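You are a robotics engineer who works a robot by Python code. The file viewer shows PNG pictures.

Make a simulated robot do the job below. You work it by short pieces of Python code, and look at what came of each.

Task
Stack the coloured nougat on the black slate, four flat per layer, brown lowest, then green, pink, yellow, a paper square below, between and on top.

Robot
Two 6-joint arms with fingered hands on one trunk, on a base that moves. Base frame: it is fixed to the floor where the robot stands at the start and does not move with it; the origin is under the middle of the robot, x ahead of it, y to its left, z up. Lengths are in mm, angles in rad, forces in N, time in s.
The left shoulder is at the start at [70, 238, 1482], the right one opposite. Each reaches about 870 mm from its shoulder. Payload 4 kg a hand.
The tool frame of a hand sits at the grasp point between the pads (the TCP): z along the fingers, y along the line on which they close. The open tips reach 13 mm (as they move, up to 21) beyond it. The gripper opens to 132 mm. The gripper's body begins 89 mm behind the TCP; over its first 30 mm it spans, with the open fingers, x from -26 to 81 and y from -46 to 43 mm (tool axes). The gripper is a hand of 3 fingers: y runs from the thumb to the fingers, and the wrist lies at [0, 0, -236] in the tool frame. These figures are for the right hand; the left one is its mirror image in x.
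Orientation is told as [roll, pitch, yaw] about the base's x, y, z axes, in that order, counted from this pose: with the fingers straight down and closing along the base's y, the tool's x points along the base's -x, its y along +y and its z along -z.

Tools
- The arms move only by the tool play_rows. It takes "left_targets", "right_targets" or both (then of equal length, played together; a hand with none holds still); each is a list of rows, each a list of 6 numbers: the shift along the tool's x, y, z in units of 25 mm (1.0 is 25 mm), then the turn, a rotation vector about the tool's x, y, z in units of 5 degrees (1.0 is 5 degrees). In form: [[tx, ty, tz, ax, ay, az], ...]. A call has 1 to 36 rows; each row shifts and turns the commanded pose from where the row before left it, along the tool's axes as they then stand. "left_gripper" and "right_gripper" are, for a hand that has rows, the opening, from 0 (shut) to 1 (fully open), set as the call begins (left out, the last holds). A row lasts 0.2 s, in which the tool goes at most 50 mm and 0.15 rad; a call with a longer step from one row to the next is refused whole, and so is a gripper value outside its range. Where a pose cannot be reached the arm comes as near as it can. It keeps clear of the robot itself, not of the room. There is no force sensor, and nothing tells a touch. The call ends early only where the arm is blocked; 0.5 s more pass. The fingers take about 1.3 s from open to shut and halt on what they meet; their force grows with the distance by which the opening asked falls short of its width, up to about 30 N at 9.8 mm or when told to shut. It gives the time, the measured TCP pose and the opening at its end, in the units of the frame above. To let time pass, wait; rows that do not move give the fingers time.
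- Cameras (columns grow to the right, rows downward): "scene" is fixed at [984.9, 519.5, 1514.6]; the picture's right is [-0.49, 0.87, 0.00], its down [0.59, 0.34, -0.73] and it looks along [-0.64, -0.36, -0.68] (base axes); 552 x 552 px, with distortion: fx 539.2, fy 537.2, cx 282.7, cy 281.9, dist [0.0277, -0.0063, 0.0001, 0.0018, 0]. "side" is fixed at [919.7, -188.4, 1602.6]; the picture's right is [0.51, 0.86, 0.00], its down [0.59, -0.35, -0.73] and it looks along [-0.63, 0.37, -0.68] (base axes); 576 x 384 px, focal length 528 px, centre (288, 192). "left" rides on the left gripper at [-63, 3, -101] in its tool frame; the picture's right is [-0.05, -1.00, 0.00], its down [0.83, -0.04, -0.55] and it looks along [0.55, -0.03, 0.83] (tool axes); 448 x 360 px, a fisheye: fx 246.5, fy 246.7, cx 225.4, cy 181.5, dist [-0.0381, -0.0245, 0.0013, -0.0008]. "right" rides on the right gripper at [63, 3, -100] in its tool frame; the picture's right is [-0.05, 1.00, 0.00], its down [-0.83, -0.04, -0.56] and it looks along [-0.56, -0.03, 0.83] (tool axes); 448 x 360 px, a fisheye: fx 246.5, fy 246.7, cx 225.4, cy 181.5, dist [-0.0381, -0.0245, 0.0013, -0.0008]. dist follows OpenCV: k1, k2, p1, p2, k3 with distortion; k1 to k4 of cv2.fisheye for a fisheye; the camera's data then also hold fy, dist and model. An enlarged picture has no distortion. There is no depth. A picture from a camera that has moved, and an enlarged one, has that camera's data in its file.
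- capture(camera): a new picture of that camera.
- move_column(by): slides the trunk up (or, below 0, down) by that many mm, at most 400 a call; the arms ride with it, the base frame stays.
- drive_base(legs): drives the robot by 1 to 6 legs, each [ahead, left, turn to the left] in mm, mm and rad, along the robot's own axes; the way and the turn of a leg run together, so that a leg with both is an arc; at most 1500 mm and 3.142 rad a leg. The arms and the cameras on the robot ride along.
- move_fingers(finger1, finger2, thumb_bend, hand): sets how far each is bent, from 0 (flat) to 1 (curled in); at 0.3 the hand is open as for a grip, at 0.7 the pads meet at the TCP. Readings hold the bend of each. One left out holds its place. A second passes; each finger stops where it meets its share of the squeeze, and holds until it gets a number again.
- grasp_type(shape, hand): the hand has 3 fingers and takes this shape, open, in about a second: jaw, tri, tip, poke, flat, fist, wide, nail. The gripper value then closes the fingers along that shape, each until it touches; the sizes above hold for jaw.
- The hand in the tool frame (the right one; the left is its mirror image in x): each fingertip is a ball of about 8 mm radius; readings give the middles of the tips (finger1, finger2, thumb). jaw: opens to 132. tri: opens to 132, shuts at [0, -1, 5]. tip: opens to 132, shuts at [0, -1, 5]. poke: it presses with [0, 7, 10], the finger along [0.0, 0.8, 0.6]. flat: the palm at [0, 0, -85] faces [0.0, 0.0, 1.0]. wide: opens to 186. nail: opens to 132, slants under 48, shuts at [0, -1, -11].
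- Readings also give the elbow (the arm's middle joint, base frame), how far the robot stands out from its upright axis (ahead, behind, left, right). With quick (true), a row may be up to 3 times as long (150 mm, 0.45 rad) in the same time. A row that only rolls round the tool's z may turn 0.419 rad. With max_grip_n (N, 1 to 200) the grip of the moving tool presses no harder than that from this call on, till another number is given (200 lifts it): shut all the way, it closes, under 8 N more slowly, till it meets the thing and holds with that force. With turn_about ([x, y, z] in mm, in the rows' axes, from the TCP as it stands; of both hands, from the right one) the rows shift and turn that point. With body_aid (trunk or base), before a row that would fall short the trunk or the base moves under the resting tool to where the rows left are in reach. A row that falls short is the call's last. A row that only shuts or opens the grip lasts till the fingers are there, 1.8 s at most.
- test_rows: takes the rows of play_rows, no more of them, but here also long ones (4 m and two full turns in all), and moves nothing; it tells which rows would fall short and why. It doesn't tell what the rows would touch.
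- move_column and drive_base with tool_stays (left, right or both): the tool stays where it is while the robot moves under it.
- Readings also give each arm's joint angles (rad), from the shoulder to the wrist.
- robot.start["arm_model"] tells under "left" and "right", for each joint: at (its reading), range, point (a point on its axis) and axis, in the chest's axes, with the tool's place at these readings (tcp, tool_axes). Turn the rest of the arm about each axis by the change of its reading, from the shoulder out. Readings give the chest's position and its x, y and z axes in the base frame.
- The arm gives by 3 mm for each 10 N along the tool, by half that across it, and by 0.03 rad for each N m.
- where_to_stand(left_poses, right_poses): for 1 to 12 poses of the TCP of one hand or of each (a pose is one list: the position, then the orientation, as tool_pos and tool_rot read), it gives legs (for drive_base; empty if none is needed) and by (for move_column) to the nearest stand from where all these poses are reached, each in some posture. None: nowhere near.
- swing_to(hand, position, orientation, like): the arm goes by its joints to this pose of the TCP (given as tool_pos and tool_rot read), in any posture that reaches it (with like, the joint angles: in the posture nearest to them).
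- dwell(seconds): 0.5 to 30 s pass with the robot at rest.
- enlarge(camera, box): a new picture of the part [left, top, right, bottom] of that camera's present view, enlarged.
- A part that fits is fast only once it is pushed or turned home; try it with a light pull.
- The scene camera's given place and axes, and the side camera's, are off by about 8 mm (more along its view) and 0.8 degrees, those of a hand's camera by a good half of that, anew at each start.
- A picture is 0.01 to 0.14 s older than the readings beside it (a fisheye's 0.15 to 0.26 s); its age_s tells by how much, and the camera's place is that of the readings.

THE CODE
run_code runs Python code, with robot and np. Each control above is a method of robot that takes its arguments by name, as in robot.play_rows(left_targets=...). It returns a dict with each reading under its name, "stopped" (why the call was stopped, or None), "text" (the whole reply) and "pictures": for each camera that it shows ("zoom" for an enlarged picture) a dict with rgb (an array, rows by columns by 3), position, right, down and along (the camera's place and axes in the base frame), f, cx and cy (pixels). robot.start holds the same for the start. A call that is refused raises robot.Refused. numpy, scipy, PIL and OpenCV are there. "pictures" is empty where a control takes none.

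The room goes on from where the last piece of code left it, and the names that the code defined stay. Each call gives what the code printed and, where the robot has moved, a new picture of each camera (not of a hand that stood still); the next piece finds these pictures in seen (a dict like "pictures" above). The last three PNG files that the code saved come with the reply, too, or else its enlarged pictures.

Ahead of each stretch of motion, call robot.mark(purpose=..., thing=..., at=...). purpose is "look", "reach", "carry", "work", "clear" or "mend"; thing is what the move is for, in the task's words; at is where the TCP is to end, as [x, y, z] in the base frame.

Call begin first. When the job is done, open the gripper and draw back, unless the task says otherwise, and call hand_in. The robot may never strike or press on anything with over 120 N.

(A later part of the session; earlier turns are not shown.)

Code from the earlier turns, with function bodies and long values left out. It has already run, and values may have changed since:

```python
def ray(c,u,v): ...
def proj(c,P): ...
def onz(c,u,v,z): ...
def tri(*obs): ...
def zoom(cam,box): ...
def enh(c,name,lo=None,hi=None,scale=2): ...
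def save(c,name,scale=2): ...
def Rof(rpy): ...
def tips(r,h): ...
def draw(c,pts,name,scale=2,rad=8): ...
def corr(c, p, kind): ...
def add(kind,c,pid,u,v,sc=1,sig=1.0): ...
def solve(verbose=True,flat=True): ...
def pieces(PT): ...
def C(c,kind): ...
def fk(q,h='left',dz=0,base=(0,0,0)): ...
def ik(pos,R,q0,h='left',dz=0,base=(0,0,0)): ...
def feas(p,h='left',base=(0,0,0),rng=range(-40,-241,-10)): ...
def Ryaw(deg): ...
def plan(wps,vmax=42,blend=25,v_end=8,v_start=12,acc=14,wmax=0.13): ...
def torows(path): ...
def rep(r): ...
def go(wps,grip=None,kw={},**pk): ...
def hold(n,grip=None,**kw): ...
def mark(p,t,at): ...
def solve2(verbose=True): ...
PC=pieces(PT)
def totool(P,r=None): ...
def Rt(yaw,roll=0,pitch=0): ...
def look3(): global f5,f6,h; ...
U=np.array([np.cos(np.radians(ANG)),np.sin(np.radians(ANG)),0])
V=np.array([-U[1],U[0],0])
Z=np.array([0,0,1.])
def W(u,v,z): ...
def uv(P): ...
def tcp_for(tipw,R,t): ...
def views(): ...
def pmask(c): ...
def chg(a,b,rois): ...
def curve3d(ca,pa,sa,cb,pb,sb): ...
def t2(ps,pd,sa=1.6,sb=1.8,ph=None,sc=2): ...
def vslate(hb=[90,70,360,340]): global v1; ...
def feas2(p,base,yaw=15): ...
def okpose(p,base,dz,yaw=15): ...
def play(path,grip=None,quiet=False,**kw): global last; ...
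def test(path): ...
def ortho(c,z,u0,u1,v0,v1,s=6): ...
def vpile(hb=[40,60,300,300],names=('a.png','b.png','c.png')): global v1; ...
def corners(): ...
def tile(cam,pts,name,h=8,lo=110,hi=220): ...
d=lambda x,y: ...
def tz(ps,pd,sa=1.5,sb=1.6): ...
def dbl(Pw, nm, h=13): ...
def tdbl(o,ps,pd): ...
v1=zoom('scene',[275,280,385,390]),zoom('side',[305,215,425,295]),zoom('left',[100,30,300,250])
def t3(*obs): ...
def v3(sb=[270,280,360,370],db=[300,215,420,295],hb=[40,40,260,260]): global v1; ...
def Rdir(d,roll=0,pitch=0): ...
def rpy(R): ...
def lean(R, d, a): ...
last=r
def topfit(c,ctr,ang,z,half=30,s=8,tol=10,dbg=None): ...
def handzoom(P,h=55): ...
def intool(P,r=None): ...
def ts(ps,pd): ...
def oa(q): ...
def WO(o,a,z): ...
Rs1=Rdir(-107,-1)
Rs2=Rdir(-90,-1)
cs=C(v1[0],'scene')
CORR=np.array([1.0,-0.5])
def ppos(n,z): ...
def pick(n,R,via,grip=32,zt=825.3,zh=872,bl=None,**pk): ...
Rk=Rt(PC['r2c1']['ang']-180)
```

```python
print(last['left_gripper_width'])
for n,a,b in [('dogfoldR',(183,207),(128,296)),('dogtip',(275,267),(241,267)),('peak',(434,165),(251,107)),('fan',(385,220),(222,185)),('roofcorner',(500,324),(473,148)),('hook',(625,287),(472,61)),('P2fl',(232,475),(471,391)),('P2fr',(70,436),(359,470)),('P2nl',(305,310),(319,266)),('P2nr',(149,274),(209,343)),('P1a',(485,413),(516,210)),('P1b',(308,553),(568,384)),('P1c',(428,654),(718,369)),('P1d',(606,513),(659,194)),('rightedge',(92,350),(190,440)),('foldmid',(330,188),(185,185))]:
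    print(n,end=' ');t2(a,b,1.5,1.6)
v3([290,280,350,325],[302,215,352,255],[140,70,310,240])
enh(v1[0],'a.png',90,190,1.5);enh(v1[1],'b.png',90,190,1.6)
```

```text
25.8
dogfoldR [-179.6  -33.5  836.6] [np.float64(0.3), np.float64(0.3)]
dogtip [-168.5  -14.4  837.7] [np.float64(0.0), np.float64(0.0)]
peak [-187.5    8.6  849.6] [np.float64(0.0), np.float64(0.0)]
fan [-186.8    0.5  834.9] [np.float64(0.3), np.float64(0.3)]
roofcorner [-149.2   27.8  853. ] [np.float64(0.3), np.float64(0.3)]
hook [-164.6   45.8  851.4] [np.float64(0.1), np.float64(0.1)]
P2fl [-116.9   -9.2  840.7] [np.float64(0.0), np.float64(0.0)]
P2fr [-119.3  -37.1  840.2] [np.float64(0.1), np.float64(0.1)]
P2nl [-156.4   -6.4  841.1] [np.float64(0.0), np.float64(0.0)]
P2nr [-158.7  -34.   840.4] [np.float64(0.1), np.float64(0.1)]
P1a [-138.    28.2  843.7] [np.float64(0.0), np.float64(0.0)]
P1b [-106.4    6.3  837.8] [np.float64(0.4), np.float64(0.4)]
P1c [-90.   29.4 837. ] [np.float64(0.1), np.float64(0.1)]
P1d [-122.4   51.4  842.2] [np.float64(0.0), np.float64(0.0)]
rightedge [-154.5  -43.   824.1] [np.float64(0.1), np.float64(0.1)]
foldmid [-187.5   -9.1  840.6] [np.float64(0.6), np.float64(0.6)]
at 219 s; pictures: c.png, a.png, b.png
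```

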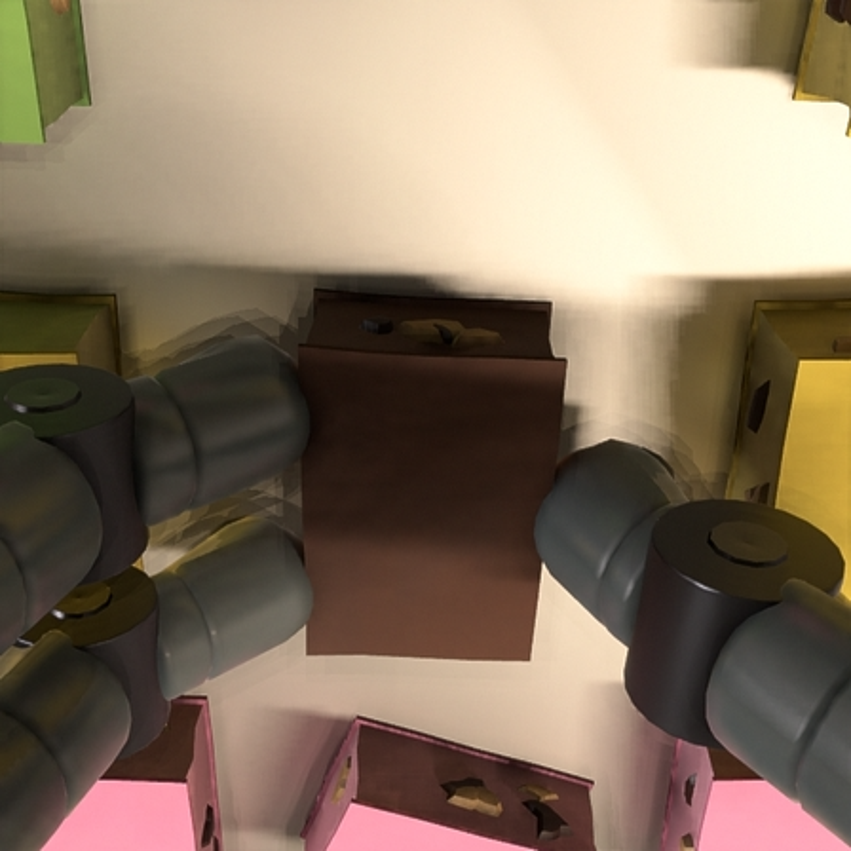

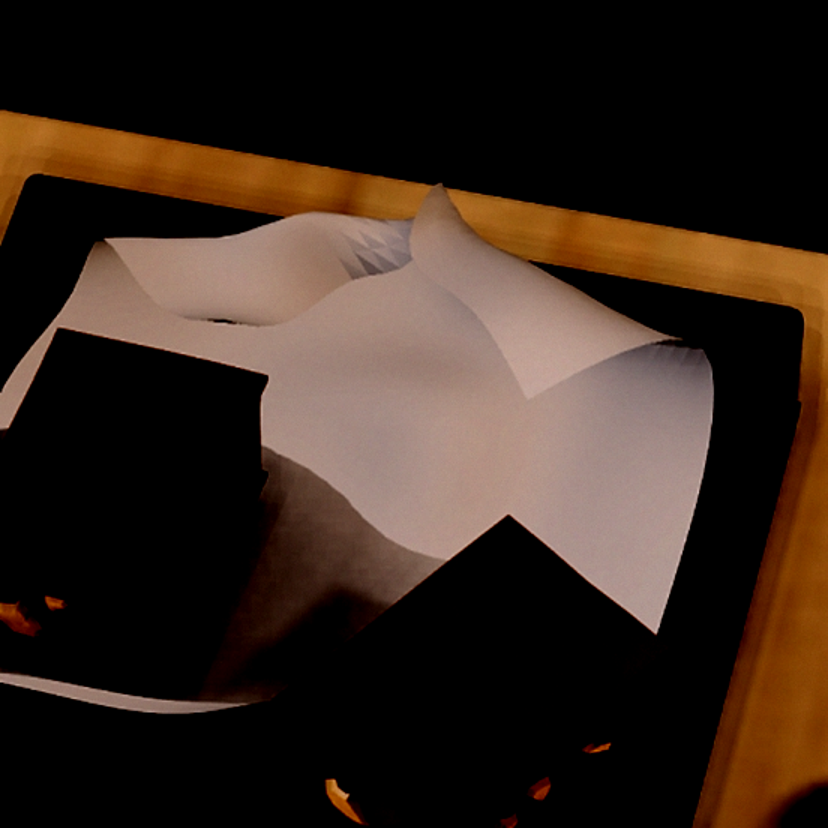

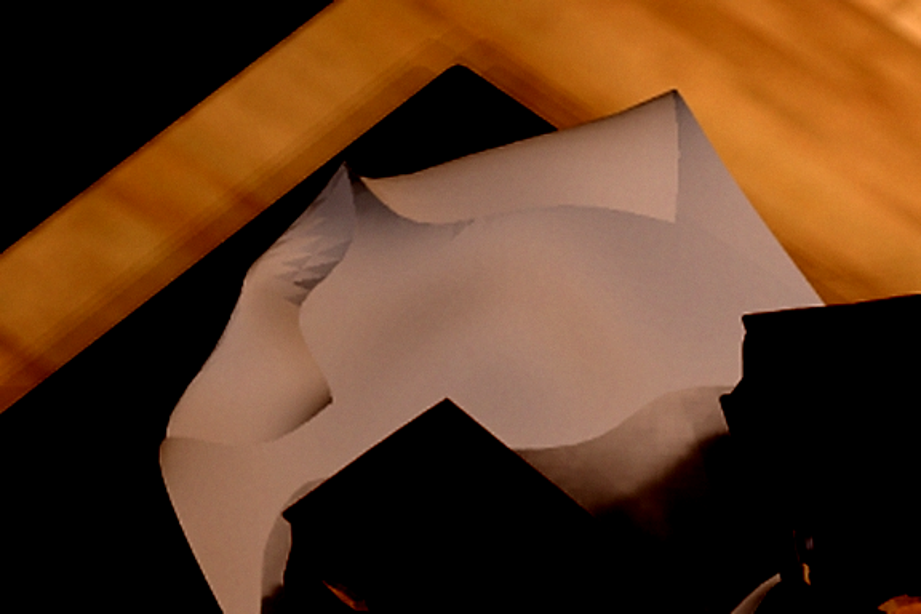

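```python
Rp3=Rdir(-94);tg=W(-180,-18.5,844.3)
mark('carry','brown nougat',tg)
go([(ppos('r2c1',868),Rk),(W(-110,45,890),Rp3),(tg+Z*42,Rp3),(tg,Rp3)],blend=[22,40,22],v_start=8,v_end=4)
robot.dwell(seconds=0.5)
v3([275,265,355,345],[295,210,375,270],[140,50,380,290]);print(uv(last['left_tool_pos']))
```

```text
t 222.3 stop None pos [367.8, 195.4, 844.2] err [ 0.7 -1.  -0.1] roterr [0.004, -0.0, -0.003] w 25.8 tips [[-11.7, 20.5, 4.4], [11.3, 20.4, 4.5], [-0.4, -21.0, 4.1]] bend [0.63, 0.63, 0.62] chest 1355.8
[-179.6  -19.7  844.2]
at 223 s; pictures: scene, left, side, a.png, b.png, c.png
```

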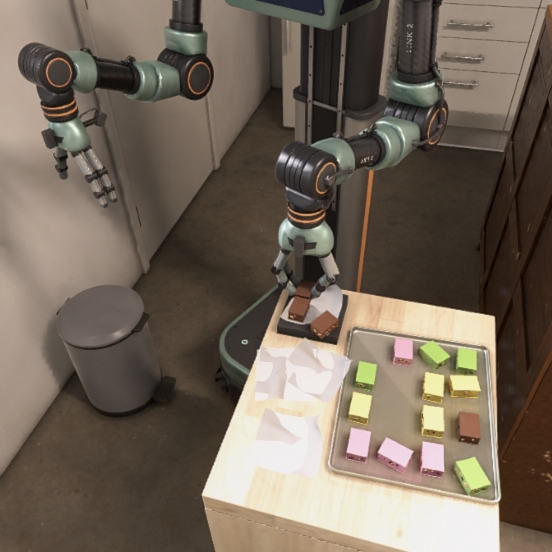

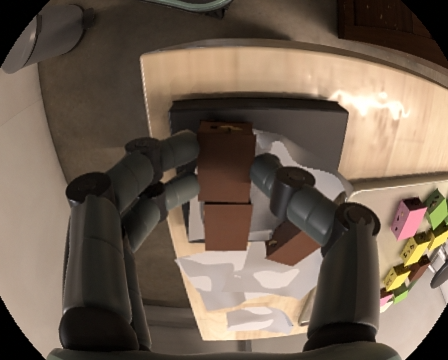

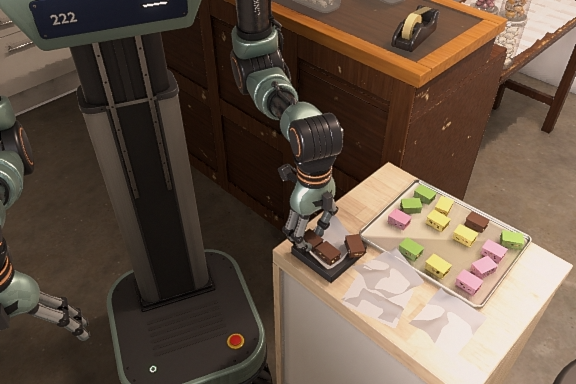

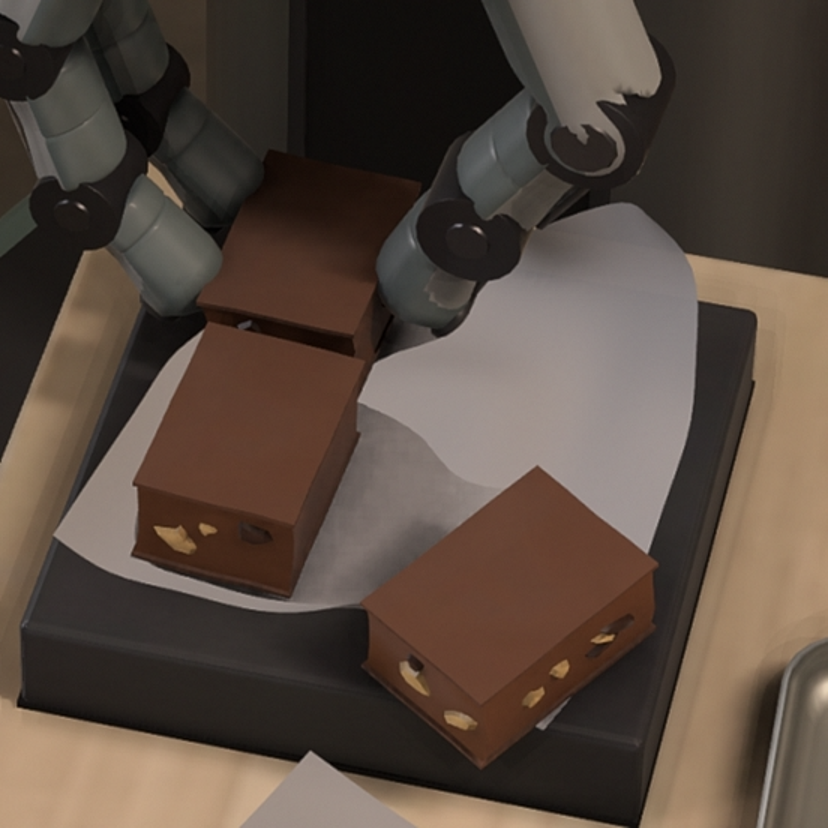

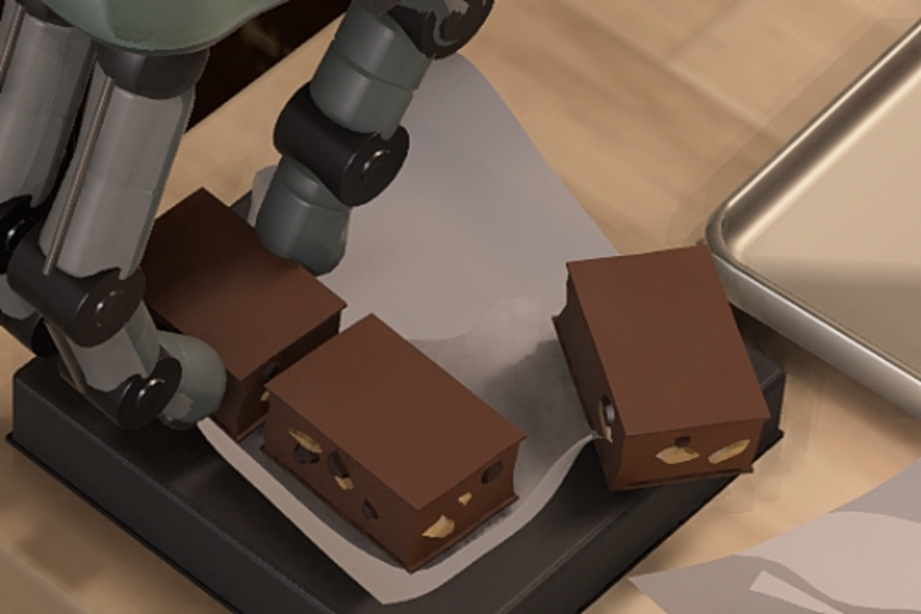

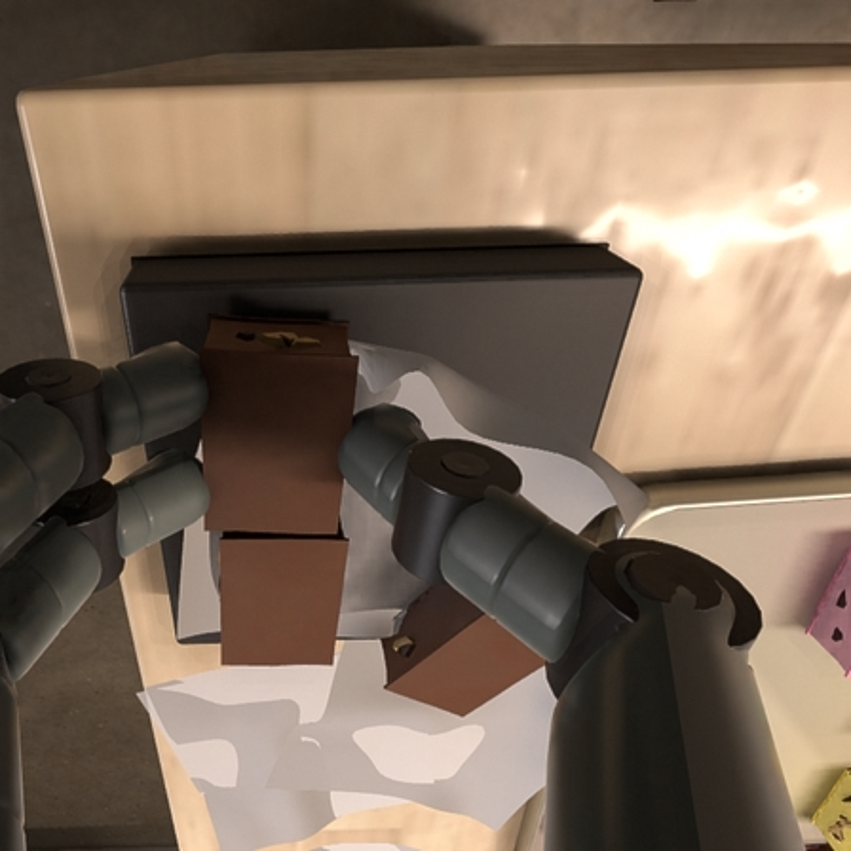

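```python
P1=[t2(a,b,1.5,1.6) for a,b in [((538,466),(568,262)),((657,564),(706,246)),((483,705),(770,420)),((361,602),(624,437))]]
c1=np.mean(P1,0);print(c1)
hold(2,grip=33,quiet=True)
Rg1=Rdir(-124);tg=W(c1[0]-6,c1[1]-6,882)
mark('mend','brown nougat',W(c1[0],c1[1],842))
go([(W(-180,-18.5,880),Rp3),(W(-150,0,892),Rdir(-108)),(tg,Rg1)],blend=[15,20],v_start=7,vmax=30)
robot.dwell(seconds=0.5)
v3([275,265,355,345],[300,210,380,270],[110,40,330,260])
```

```text
[-138.    28.4  843.4] [np.float64(0.0), np.float64(0.0)]
[-123.1   51.2  841.5] [np.float64(0.0), np.float64(0.0)]
[-90.2  29.8 836.8] [np.float64(0.3), np.float64(0.3)]
[-105.6    6.4  838.6] [np.float64(0.1), np.float64(0.1)]
[-114.2   28.9  840.1]
t 226.1 stop None pos [413.1, 251.0, 881.5] err [-1.3 -0.7 -0.5] roterr [-0.002, 0.002, -0.006] w 31.8 tips [[-12.0, 25.0, 4.8], [12.7, 23.9, 5.5], [0.2, -24.7, 4.2]] bend [0.6, 0.6, 0.61] chest 1355.0
at 227 s; pictures: scene, left, side, a.png, b.png, c.png
```

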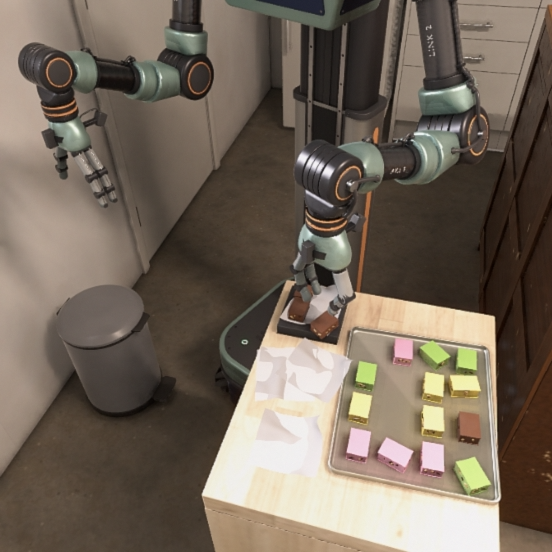

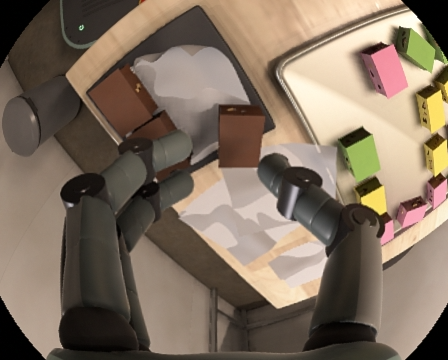

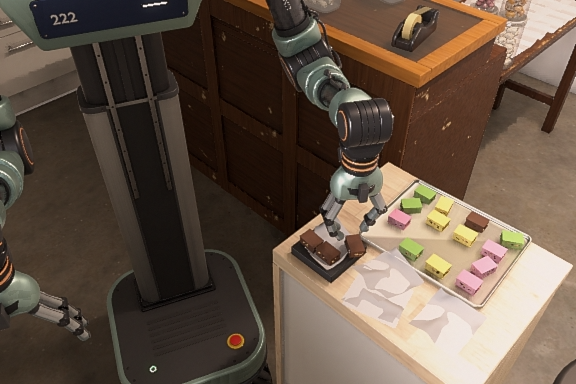

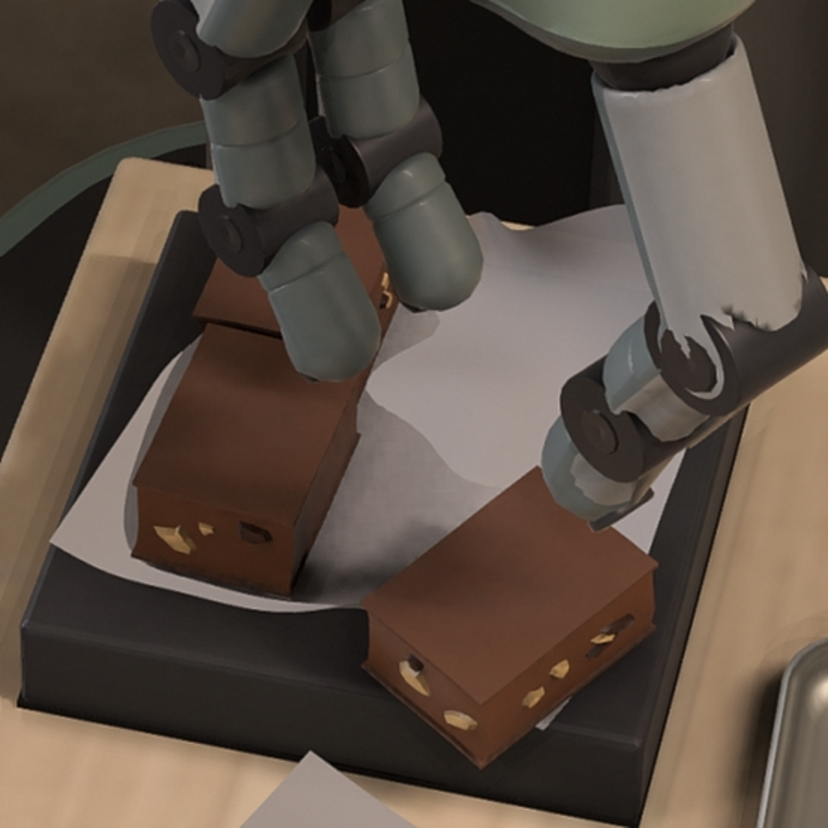

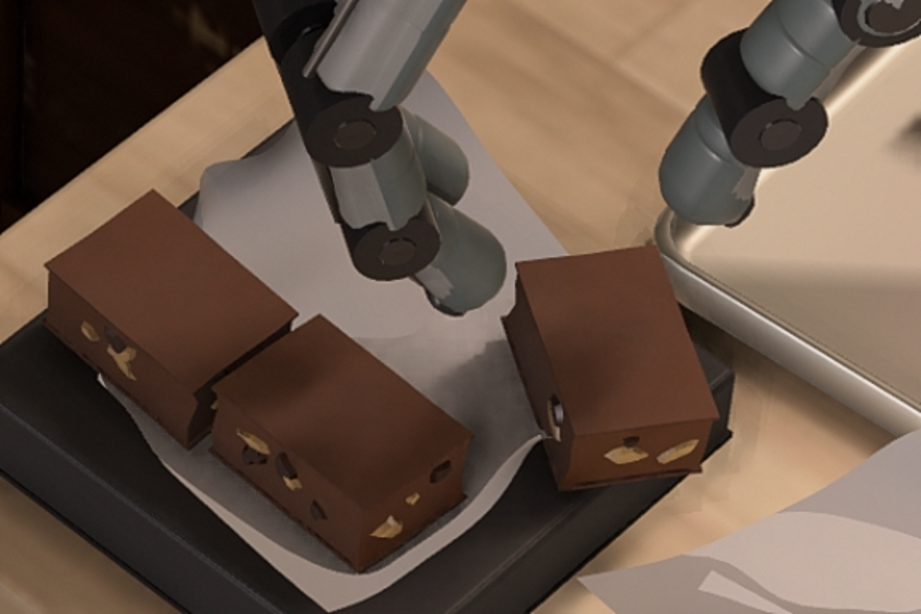

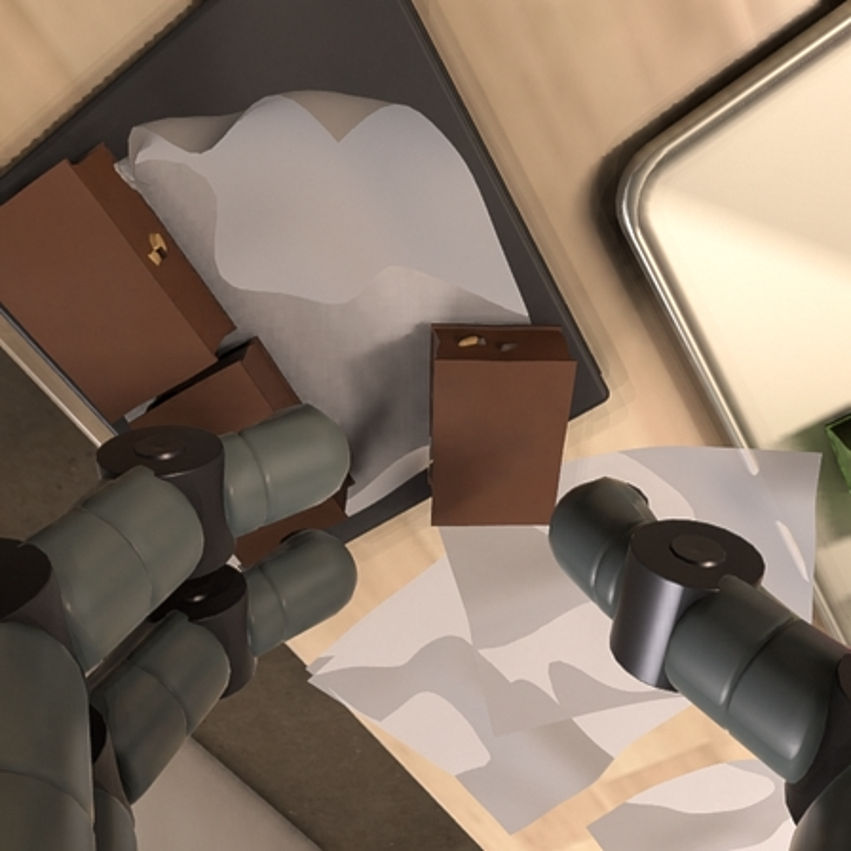

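```python
for n,a,b,c in [('P3fr',(193,313),(195,395),(112,425)),('P3fl',None,(297,316),(217,361)),('P3nl',None,(153,189),(66,160)),('P2fl',(293,525),(475,436),None),('P2fr',(132,484),(365,508),None),('P2nr',(207,323),(212,388),None),('P2nl',None,(320,314),(240,360)),('F',(50,541),(330,611),None),('peak',(483,212),(205,170),(133,128)),('P1a',(538,466),(515,262),(437,358)),('P1d',(657,564),(656,246),(576,360)),('P1c',(483,705),(718,420),(556,525)),('P1b',(361,602),(571,437),(431,525)),('walltop',(620,205),(420,65),(390,103))]:
    print(n,end=' ');t2(a,b,1.5,1.6,c,1.9)
ch=C(v1[2],'left')
for z in (850,860,870): print(z,[uv(onz(ch,p[0]/1.9,p[1]/1.9,z)) for p in [(340,142),(283,97),(400,104),(210,152)]])
v3([305,275,350,320],[315,212,365,250],[160,55,270,165])
```

```text
P3fr [-160.1  -35.9  841. ] [np.float64(0.6), np.float64(0.5), np.float64(0.6)]
P3fl [-159.1   -8.8  841.1] [np.float64(0.5), np.float64(0.5)]
P3nl [-198.    -6.2  844. ] [np.float64(0.7), np.float64(0.7)]
P2fl [-117.2   -7.7  841. ] [np.float64(0.0), np.float64(0.0)]
P2fr [-119.5  -35.2  841.7] [np.float64(0.4), np.float64(0.4)]
P2nr [-159.   -33.   841.1] [np.float64(0.1), np.float64(0.1)]
P2nl [-156.7   -5.1  840.6] [np.float64(0.4), np.float64(0.4)]
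F [-115.3  -48.5  828.4] [np.float64(0.0), np.float64(0.0)]
peak [-195.9    6.   842.1] [np.float64(0.5), np.float64(0.5), np.float64(0.6)]
P1a [-137.9   28.3  843.5] [np.float64(0.1), np.float64(0.3), np.float64(0.3)]
P1d [-122.8   51.   841.8] [np.float64(0.2), np.float64(0.1), np.float64(0.3)]
P1c [-89.7  29.8 837.4] [np.float64(0.3), np.float64(0.6), np.float64(0.5)]
P1b [-105.3    6.3  839. ] [np.float64(0.2), np.float64(0.5), np.float64(0.4)]
walltop [-175.    39.   865.8] [np.float64(6.5), np.float64(3.3), np.float64(6.5)]
850 [array([-176.1,   34.7,  850. ]), array([-185.4,   30.9,  850. ]), array([-175.5,   45.5,  850. ]), array([-185.6,   16.6,  850. ])]
860 [array([-176.1,   36.2,  860. ]), array([-184.7,   32.6,  860. ]), array([-175.5,   46.1,  860. ]), array([-184.9,   19.4,  860. ])]
870 [array([-176.1,   37.6,  870. ]), array([-184. ,   34.4,  870. ]), array([-175.6,   46.7,  870. ]), array([-184.1,   22.2,  870. ])]
at 227 s; pictures: a.png, b.png, c.png
```

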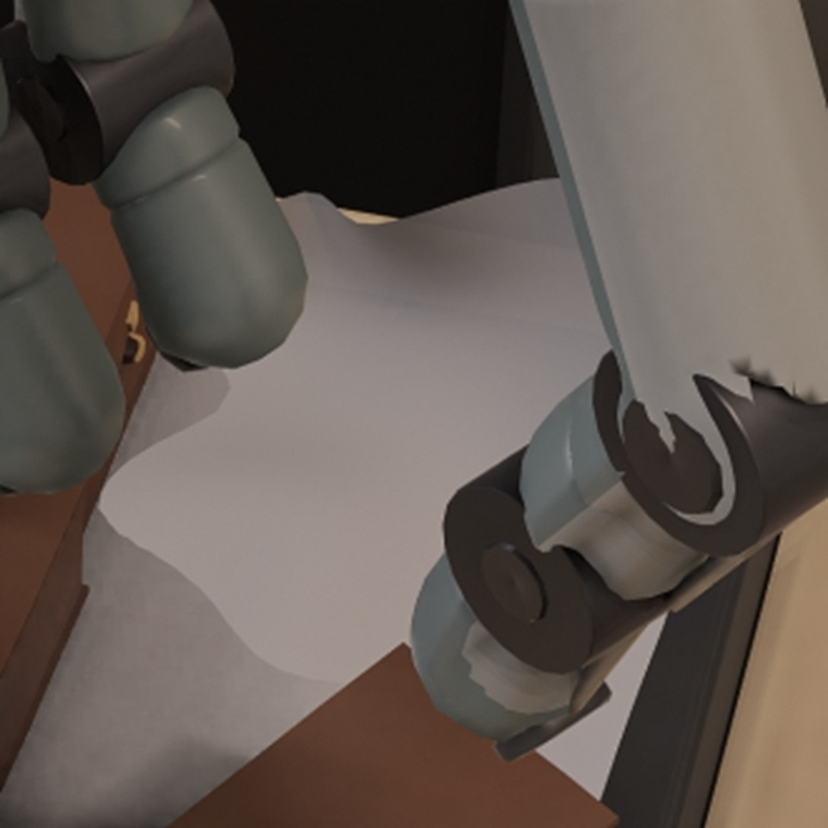

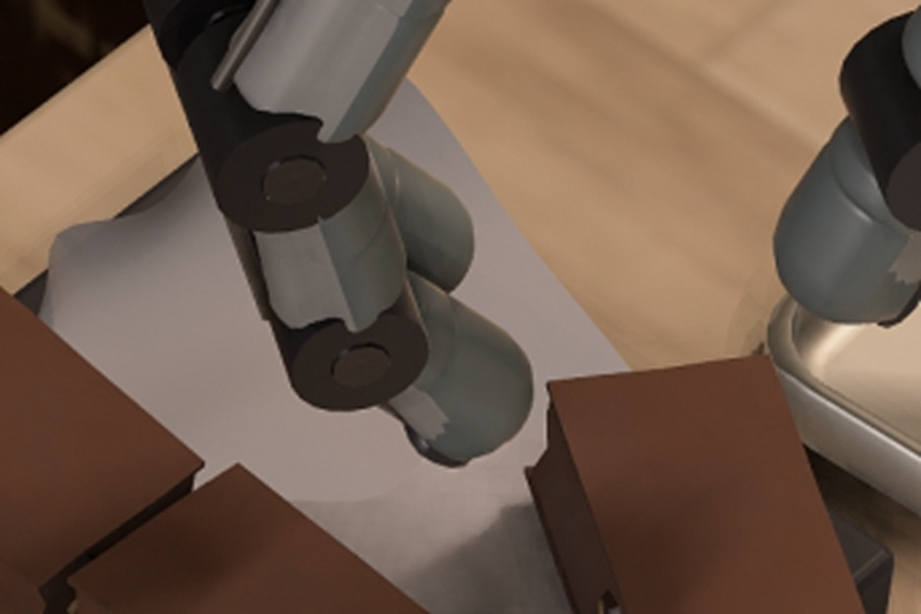

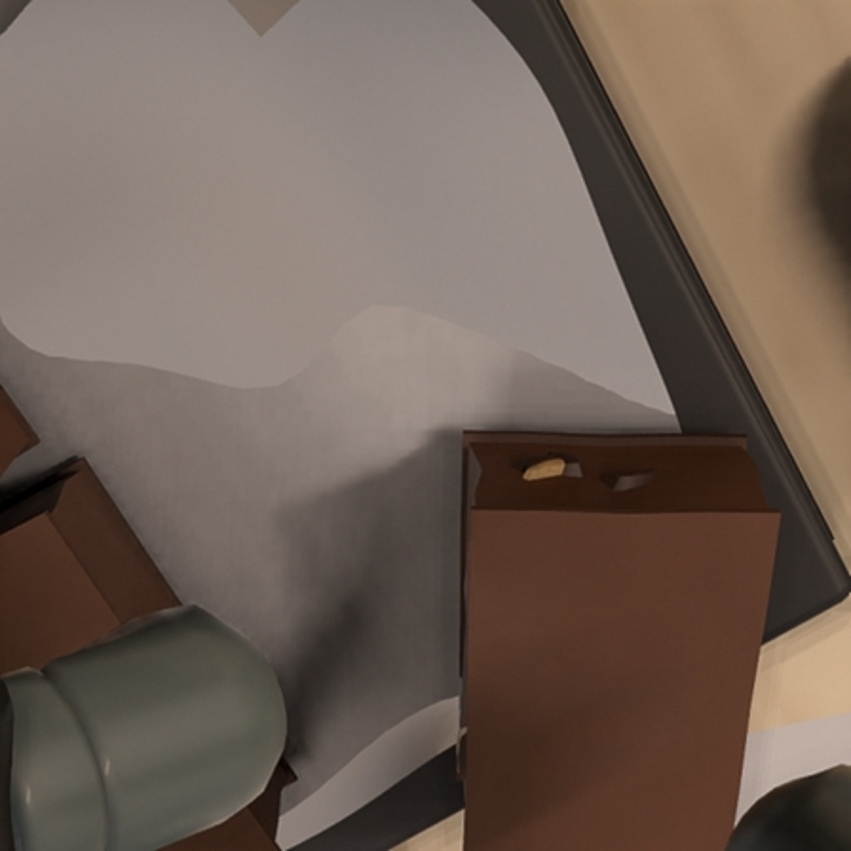

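```python
def Rface(nuv,d):
    n=nuv[0]*U+nuv[1]*V+nuv[2]*Z;z=-n/np.linalg.norm(n)
    y=Rdir(d)[:,1];y=y-z*(y@z);y/=np.linalg.norm(y);return np.column_stack([np.cross(y,z),y,z])
ax=np.array([np.cos(np.radians(146.7)),np.sin(np.radians(146.7))])
Rg1=Rface(np.array([-ax[0]*0.11,-ax[1]*0.11,1]),-123.3)
print(np.round(rpy(Rg1),3) if callable(rpy) else '')
g=np.array([-113.9,28.9])+4*ax+np.array([1.0,0.3])
tg=W(g[0],g[1],842.8)
go([(tg-Rg1[:,2]*22,Rg1),(tg,Rg1)],blend=8,vmax=16,v_start=7,v_end=4)
hold(2,grip=23,max_grip_n=8)
mark('work','paper square',W(-175,30,842))
Rn=Rdir(-97)
go([(tg+Z*16,Rg1),(W(-140,31,865),Rdir(-110)),(W(-163,31,862),Rn),(W(-174,31,854),Rn)],blend=[8,10,6],vmax=12,v_start=6,v_end=4)
robot.dwell(seconds=0.5)
v3([280,265,360,345],[300,210,380,270],[110,40,330,260])
```

```text
[-0.  -0.1  2.8]
t 227.8 stop None pos [415.6, 258.6, 841.3] err [-0.5 -2.3 -1.5] roterr [-0.0, -0.004, -0.008] w 32.0 tips [[-12.0, 25.0, 4.8], [12.7, 23.9, 5.5], [0.2, -24.7, 4.2]] bend [0.6, 0.6, 0.61] chest 1355.0
t 228.8 stop None pos [415.6, 258.5, 841.4] err [-0.5 -2.4 -1.4] roterr [0.0, -0.006, -0.008] w 26.5 tips [[-12.4, 20.6, 5.6], [11.7, 19.8, 4.7], [0.0, -20.7, 4.3]] bend [0.62, 0.63, 0.62] chest 1355.0
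t 230.6 stop None pos [360.1, 244.7, 853.5] err [-0.2 -1.1 -0.5] roterr [0.003, -0.003, -0.006] w 26.4 tips [[-12.4, 20.6, 5.6], [11.7, 19.8, 4.7], [0.0, -20.7, 4.3]] bend [0.62, 0.63, 0.62] chest 1355.0
at 231 s; pictures: scene, left, side, a.png, b.png, c.png
```

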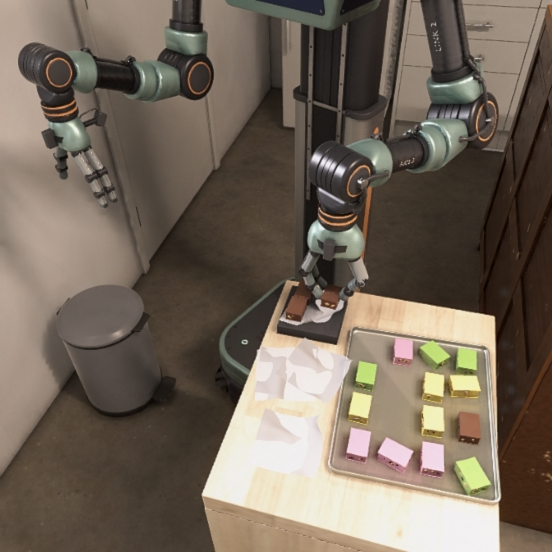

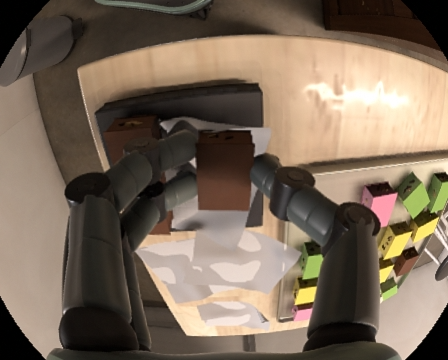

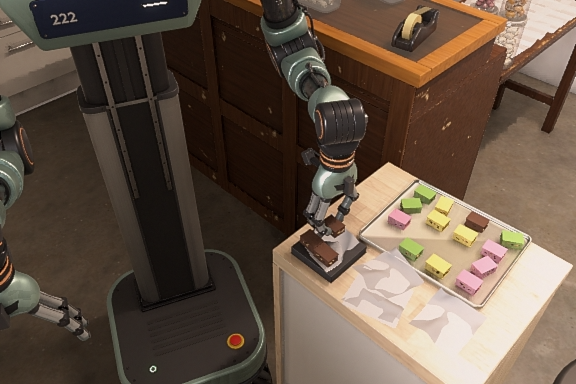

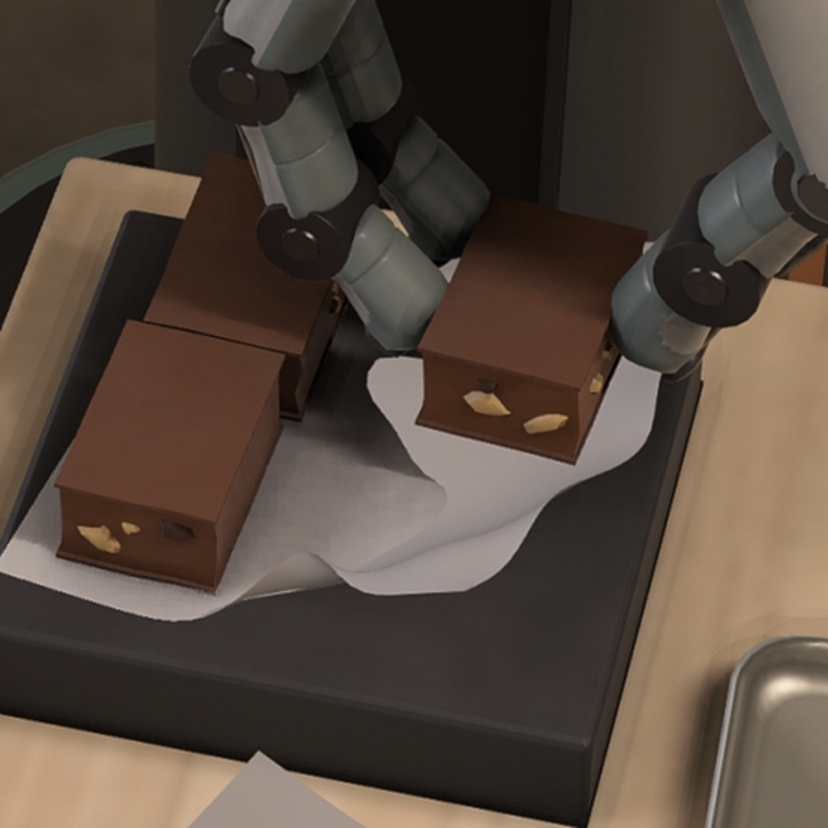

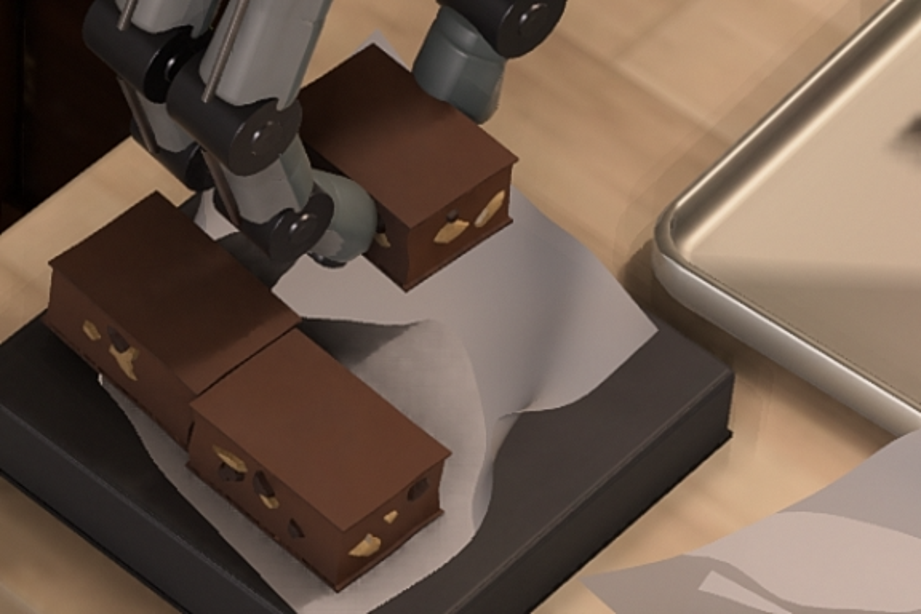

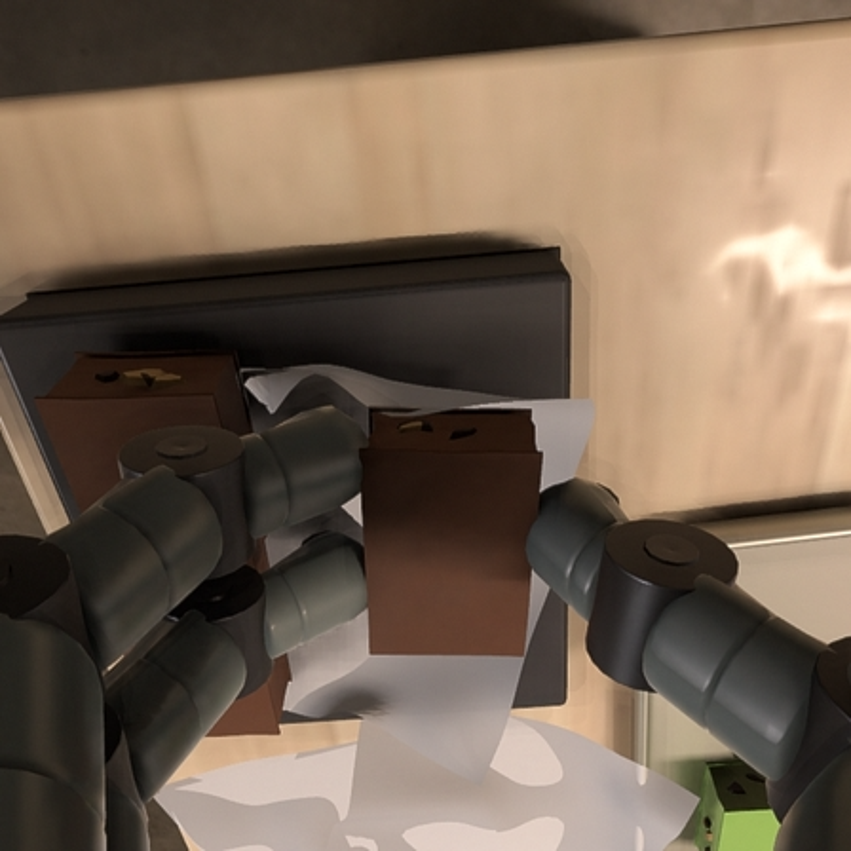

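```python
for n,a,b,c in [('NL',None,(377,32),(593,400)),('FL',None,(657,331),(483,787)),('FLs',(555,497),(657,331),(483,787)),('kink',(310,553),(505,418),(385,712)),('P3fl',(302,357),(301,320),None),('P3nr',(213,153),(49,263),(36,398)),('P3nl',None,(158,190),(213,395)),('P2fl',(217,522),(451,453),(280,734)),('P2fr',(55,485),(343,530),None),('P2nr',(127,320),(191,402),None),('P2nl',(284,354),(297,328),None),('P1fl',(578,388),(518,159),(523,655)),('P1fr',(418,347),(409,226),(370,653)),('P1nl',(646,230),(374,44),(542,452)),('P1flb',(575,462),(513,221),None),('P1frb',(416,422),(406,291),None)]:
    print(n,end=' ');t2(a,b,1.5,1.6,c,1.9)
print(uv(last['left_tool_pos']))
ch=C(v1[2],'left')
for z in (823,833): print(z,[uv(onz(ch,p[0]/1.9,p[1]/1.9,z)) for p in [(242,372),(320,365),(420,385),(520,399),(390,412)]])
```

```text
NL [-193.6   52.3  847.8] [np.float64(0.3), np.float64(0.3)]
FL [-106.7   31.2  846.9] [np.float64(0.3), np.float64(0.3)]
FLs [-113.7   35.3  852. ] [np.float64(11.5), np.float64(9.6), np.float64(3.8)]
kink [-119.2    6.3  834.2] [np.float64(3.1), np.float64(1.9), np.float64(4.6)]
P3fl [-159.6   -7.6  838.8] [np.float64(0.0), np.float64(0.0)]
P3nr [-199.6  -33.1  843.6] [np.float64(0.2), np.float64(0.5), np.float64(0.7)]
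P3nl [-197.7   -5.5  843.8] [np.float64(0.3), np.float64(0.3)]
P2fl [-118.7  -12.2  839. ] [np.float64(0.1), np.float64(0.2), np.float64(0.2)]
P2fr [-120.5  -39.9  839. ] [np.float64(0.2), np.float64(0.2)]
P2nr [-159.5  -37.9  840.4] [np.float64(0.2), np.float64(0.2)]
P2nl [-158.2  -10.5  840.1] [np.float64(0.0), np.float64(0.0)]
P1fl [-149.2   40.7  853.7] [np.float64(0.2), np.float64(0.1), np.float64(0.2)]
P1fr [-152.2   13.5  853.7] [np.float64(0.2), np.float64(0.3), np.float64(0.2)]
P1nl [-188.4   44.4  853.9] [np.float64(0.2), np.float64(0.1), np.float64(0.2)]
P1flb [-149.1   41.2  836.4] [np.float64(0.1), np.float64(0.1)]
P1frb [-152.1   13.7  836. ] [np.float64(0.1), np.float64(0.1)]
[-174.5   30.   853.5]
823 [array([-193.9,   -6.2,  823. ]), array([-194.,    8.,  823.]), array([-188.8,   25.5,  823. ]), array([-184.7,   43.6,  823. ]), array([-184.1,   19.4,  823. ])]
833 [array([-197.2,   -3.2,  833. ]), array([-197.3,    9.9,  833. ]), array([-192.5,   26.1,  833. ]), array([-188.6,   42.8,  833. ]), array([-188.1,   20.4,  833. ])]
at 231 s; pictures: none, as the robot has not moved
```

```python
Rn=Rdir(-93.5);tg=W(-180.5,32.5,839.8)
mark('carry','brown nougat',tg)
go([(W(-180,32.5,846),Rn),(tg,Rn)],blend=4,vmax=7,v_start=5,v_end=3)
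robot.dwell(seconds=0.5)
v3([280,265,360,345],[300,210,380,270],[110,40,330,260]);print(uv(last['left_tool_pos']))
```

```text
t 232.1 stop None pos [354.6, 245.0, 839.8] err [ 0.9 -0.6  0. ] roterr [-0.003, -0.003, -0.008] w 26.4 tips [[-12.4, 20.6, 5.6], [11.7, 19.8, 4.7], [0.0, -20.7, 4.3]] bend [0.62, 0.63, 0.62] chest 1355.0
[-179.7   31.7  839.8]
at 233 s; pictures: scene, left, side, a.png, b.png, c.png
```

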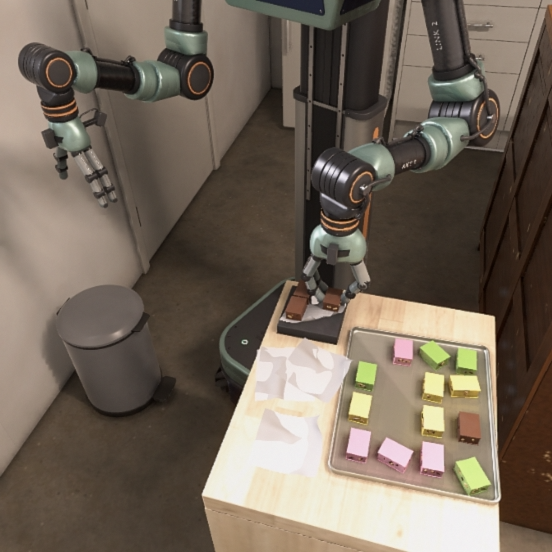

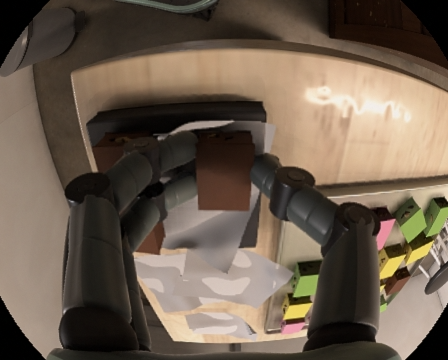

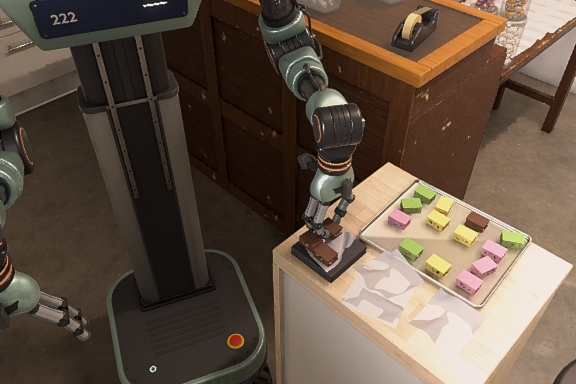

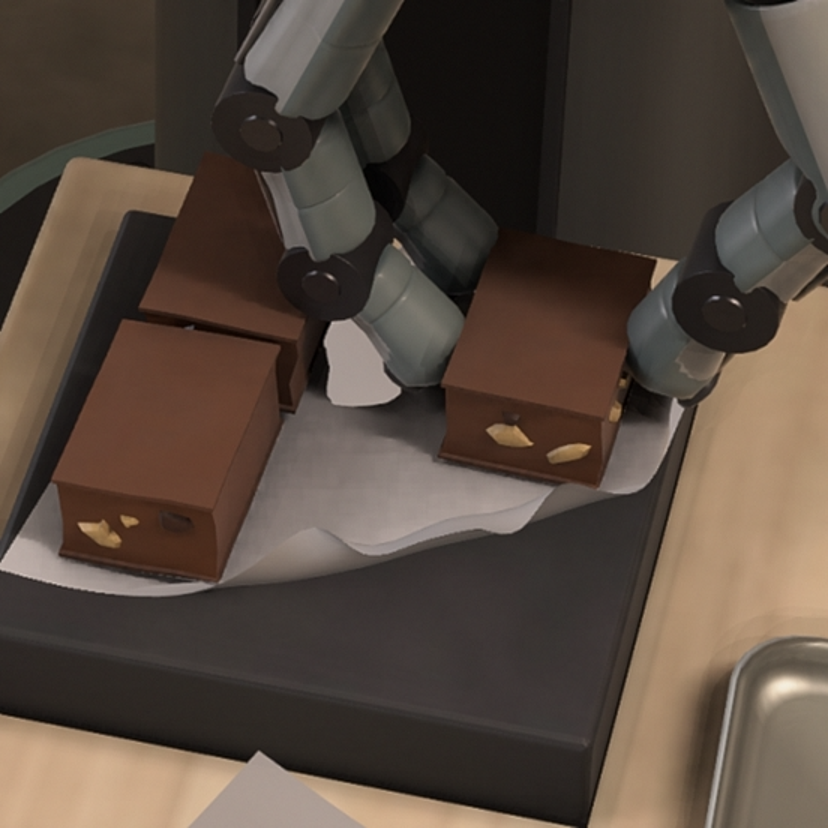

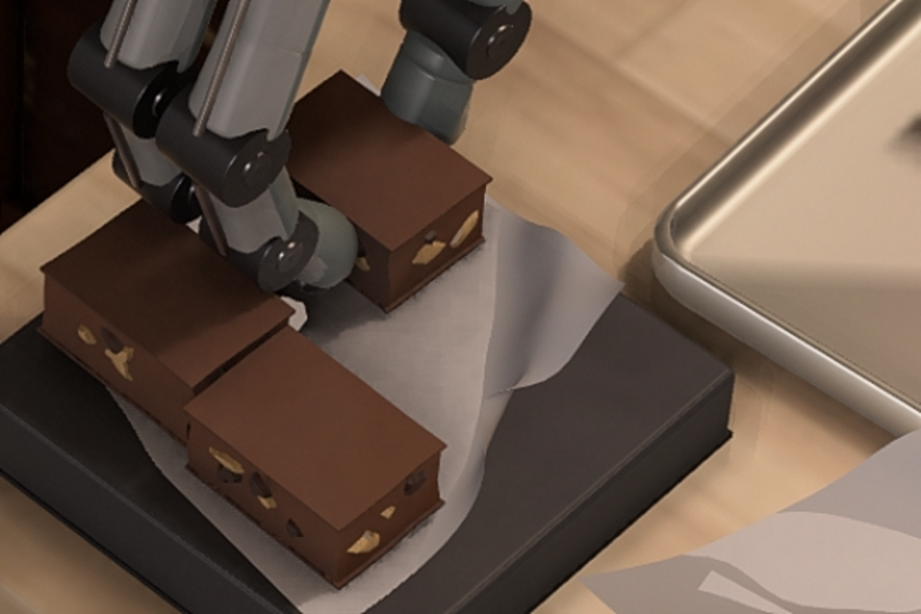

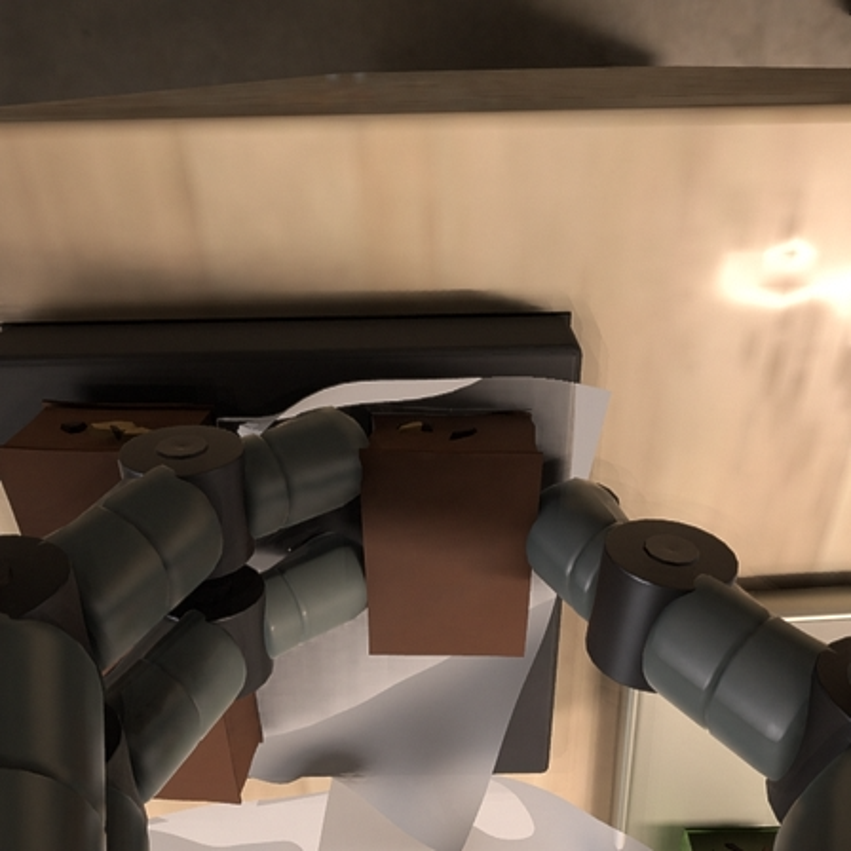

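```python
P3=[t2(a,b,1.5,1.6) for a,b in [((138,310),(193,389)),((304,343),(295,310)),((203,154),(40,269))]]
c3=(P3[1]+P3[2])/2;print(c3,np.degrees(np.arctan2(*(P3[2]-P3[0])[1::-1])))
hold(2,grip=31.5,quiet=True)
mark('mend','brown nougat',W(c3[0],c3[1],844))
go([(W(-180.5,32.5,872),Rn),(W(c3[0]+1,c3[1]+6,876),Rn)],blend=[16],v_start=7,vmax=25)
robot.dwell(seconds=0.5)
v3([280,265,360,345],[295,210,375,270],[150,60,330,240]);print(uv(last['left_tool_pos']))
```

```text
[-160.6  -36.4  842. ] [np.float64(0.1), np.float64(0.1)]
[-161.2   -7.7  840.5] [np.float64(0.0), np.float64(0.0)]
[-200.7  -35.1  842.3] [np.float64(0.2), np.float64(0.2)]
[-180.9  -21.4  841.4] 178.22051094302432
t 236.0 stop None pos [367.2, 201.7, 876.4] err [0.8 2.3 0.4] roterr [-0.001, -0.002, -0.008] w 32.4 tips [[-12.0, 23.7, 6.1], [12.1, 23.9, 4.1], [-0.6, -25.1, 4.5]] bend [0.6, 0.6, 0.6] chest 1355.0
[-178.6  -13.4  876.4]
at 237 s; pictures: scene, left, side, a.png, b.png, c.png
```

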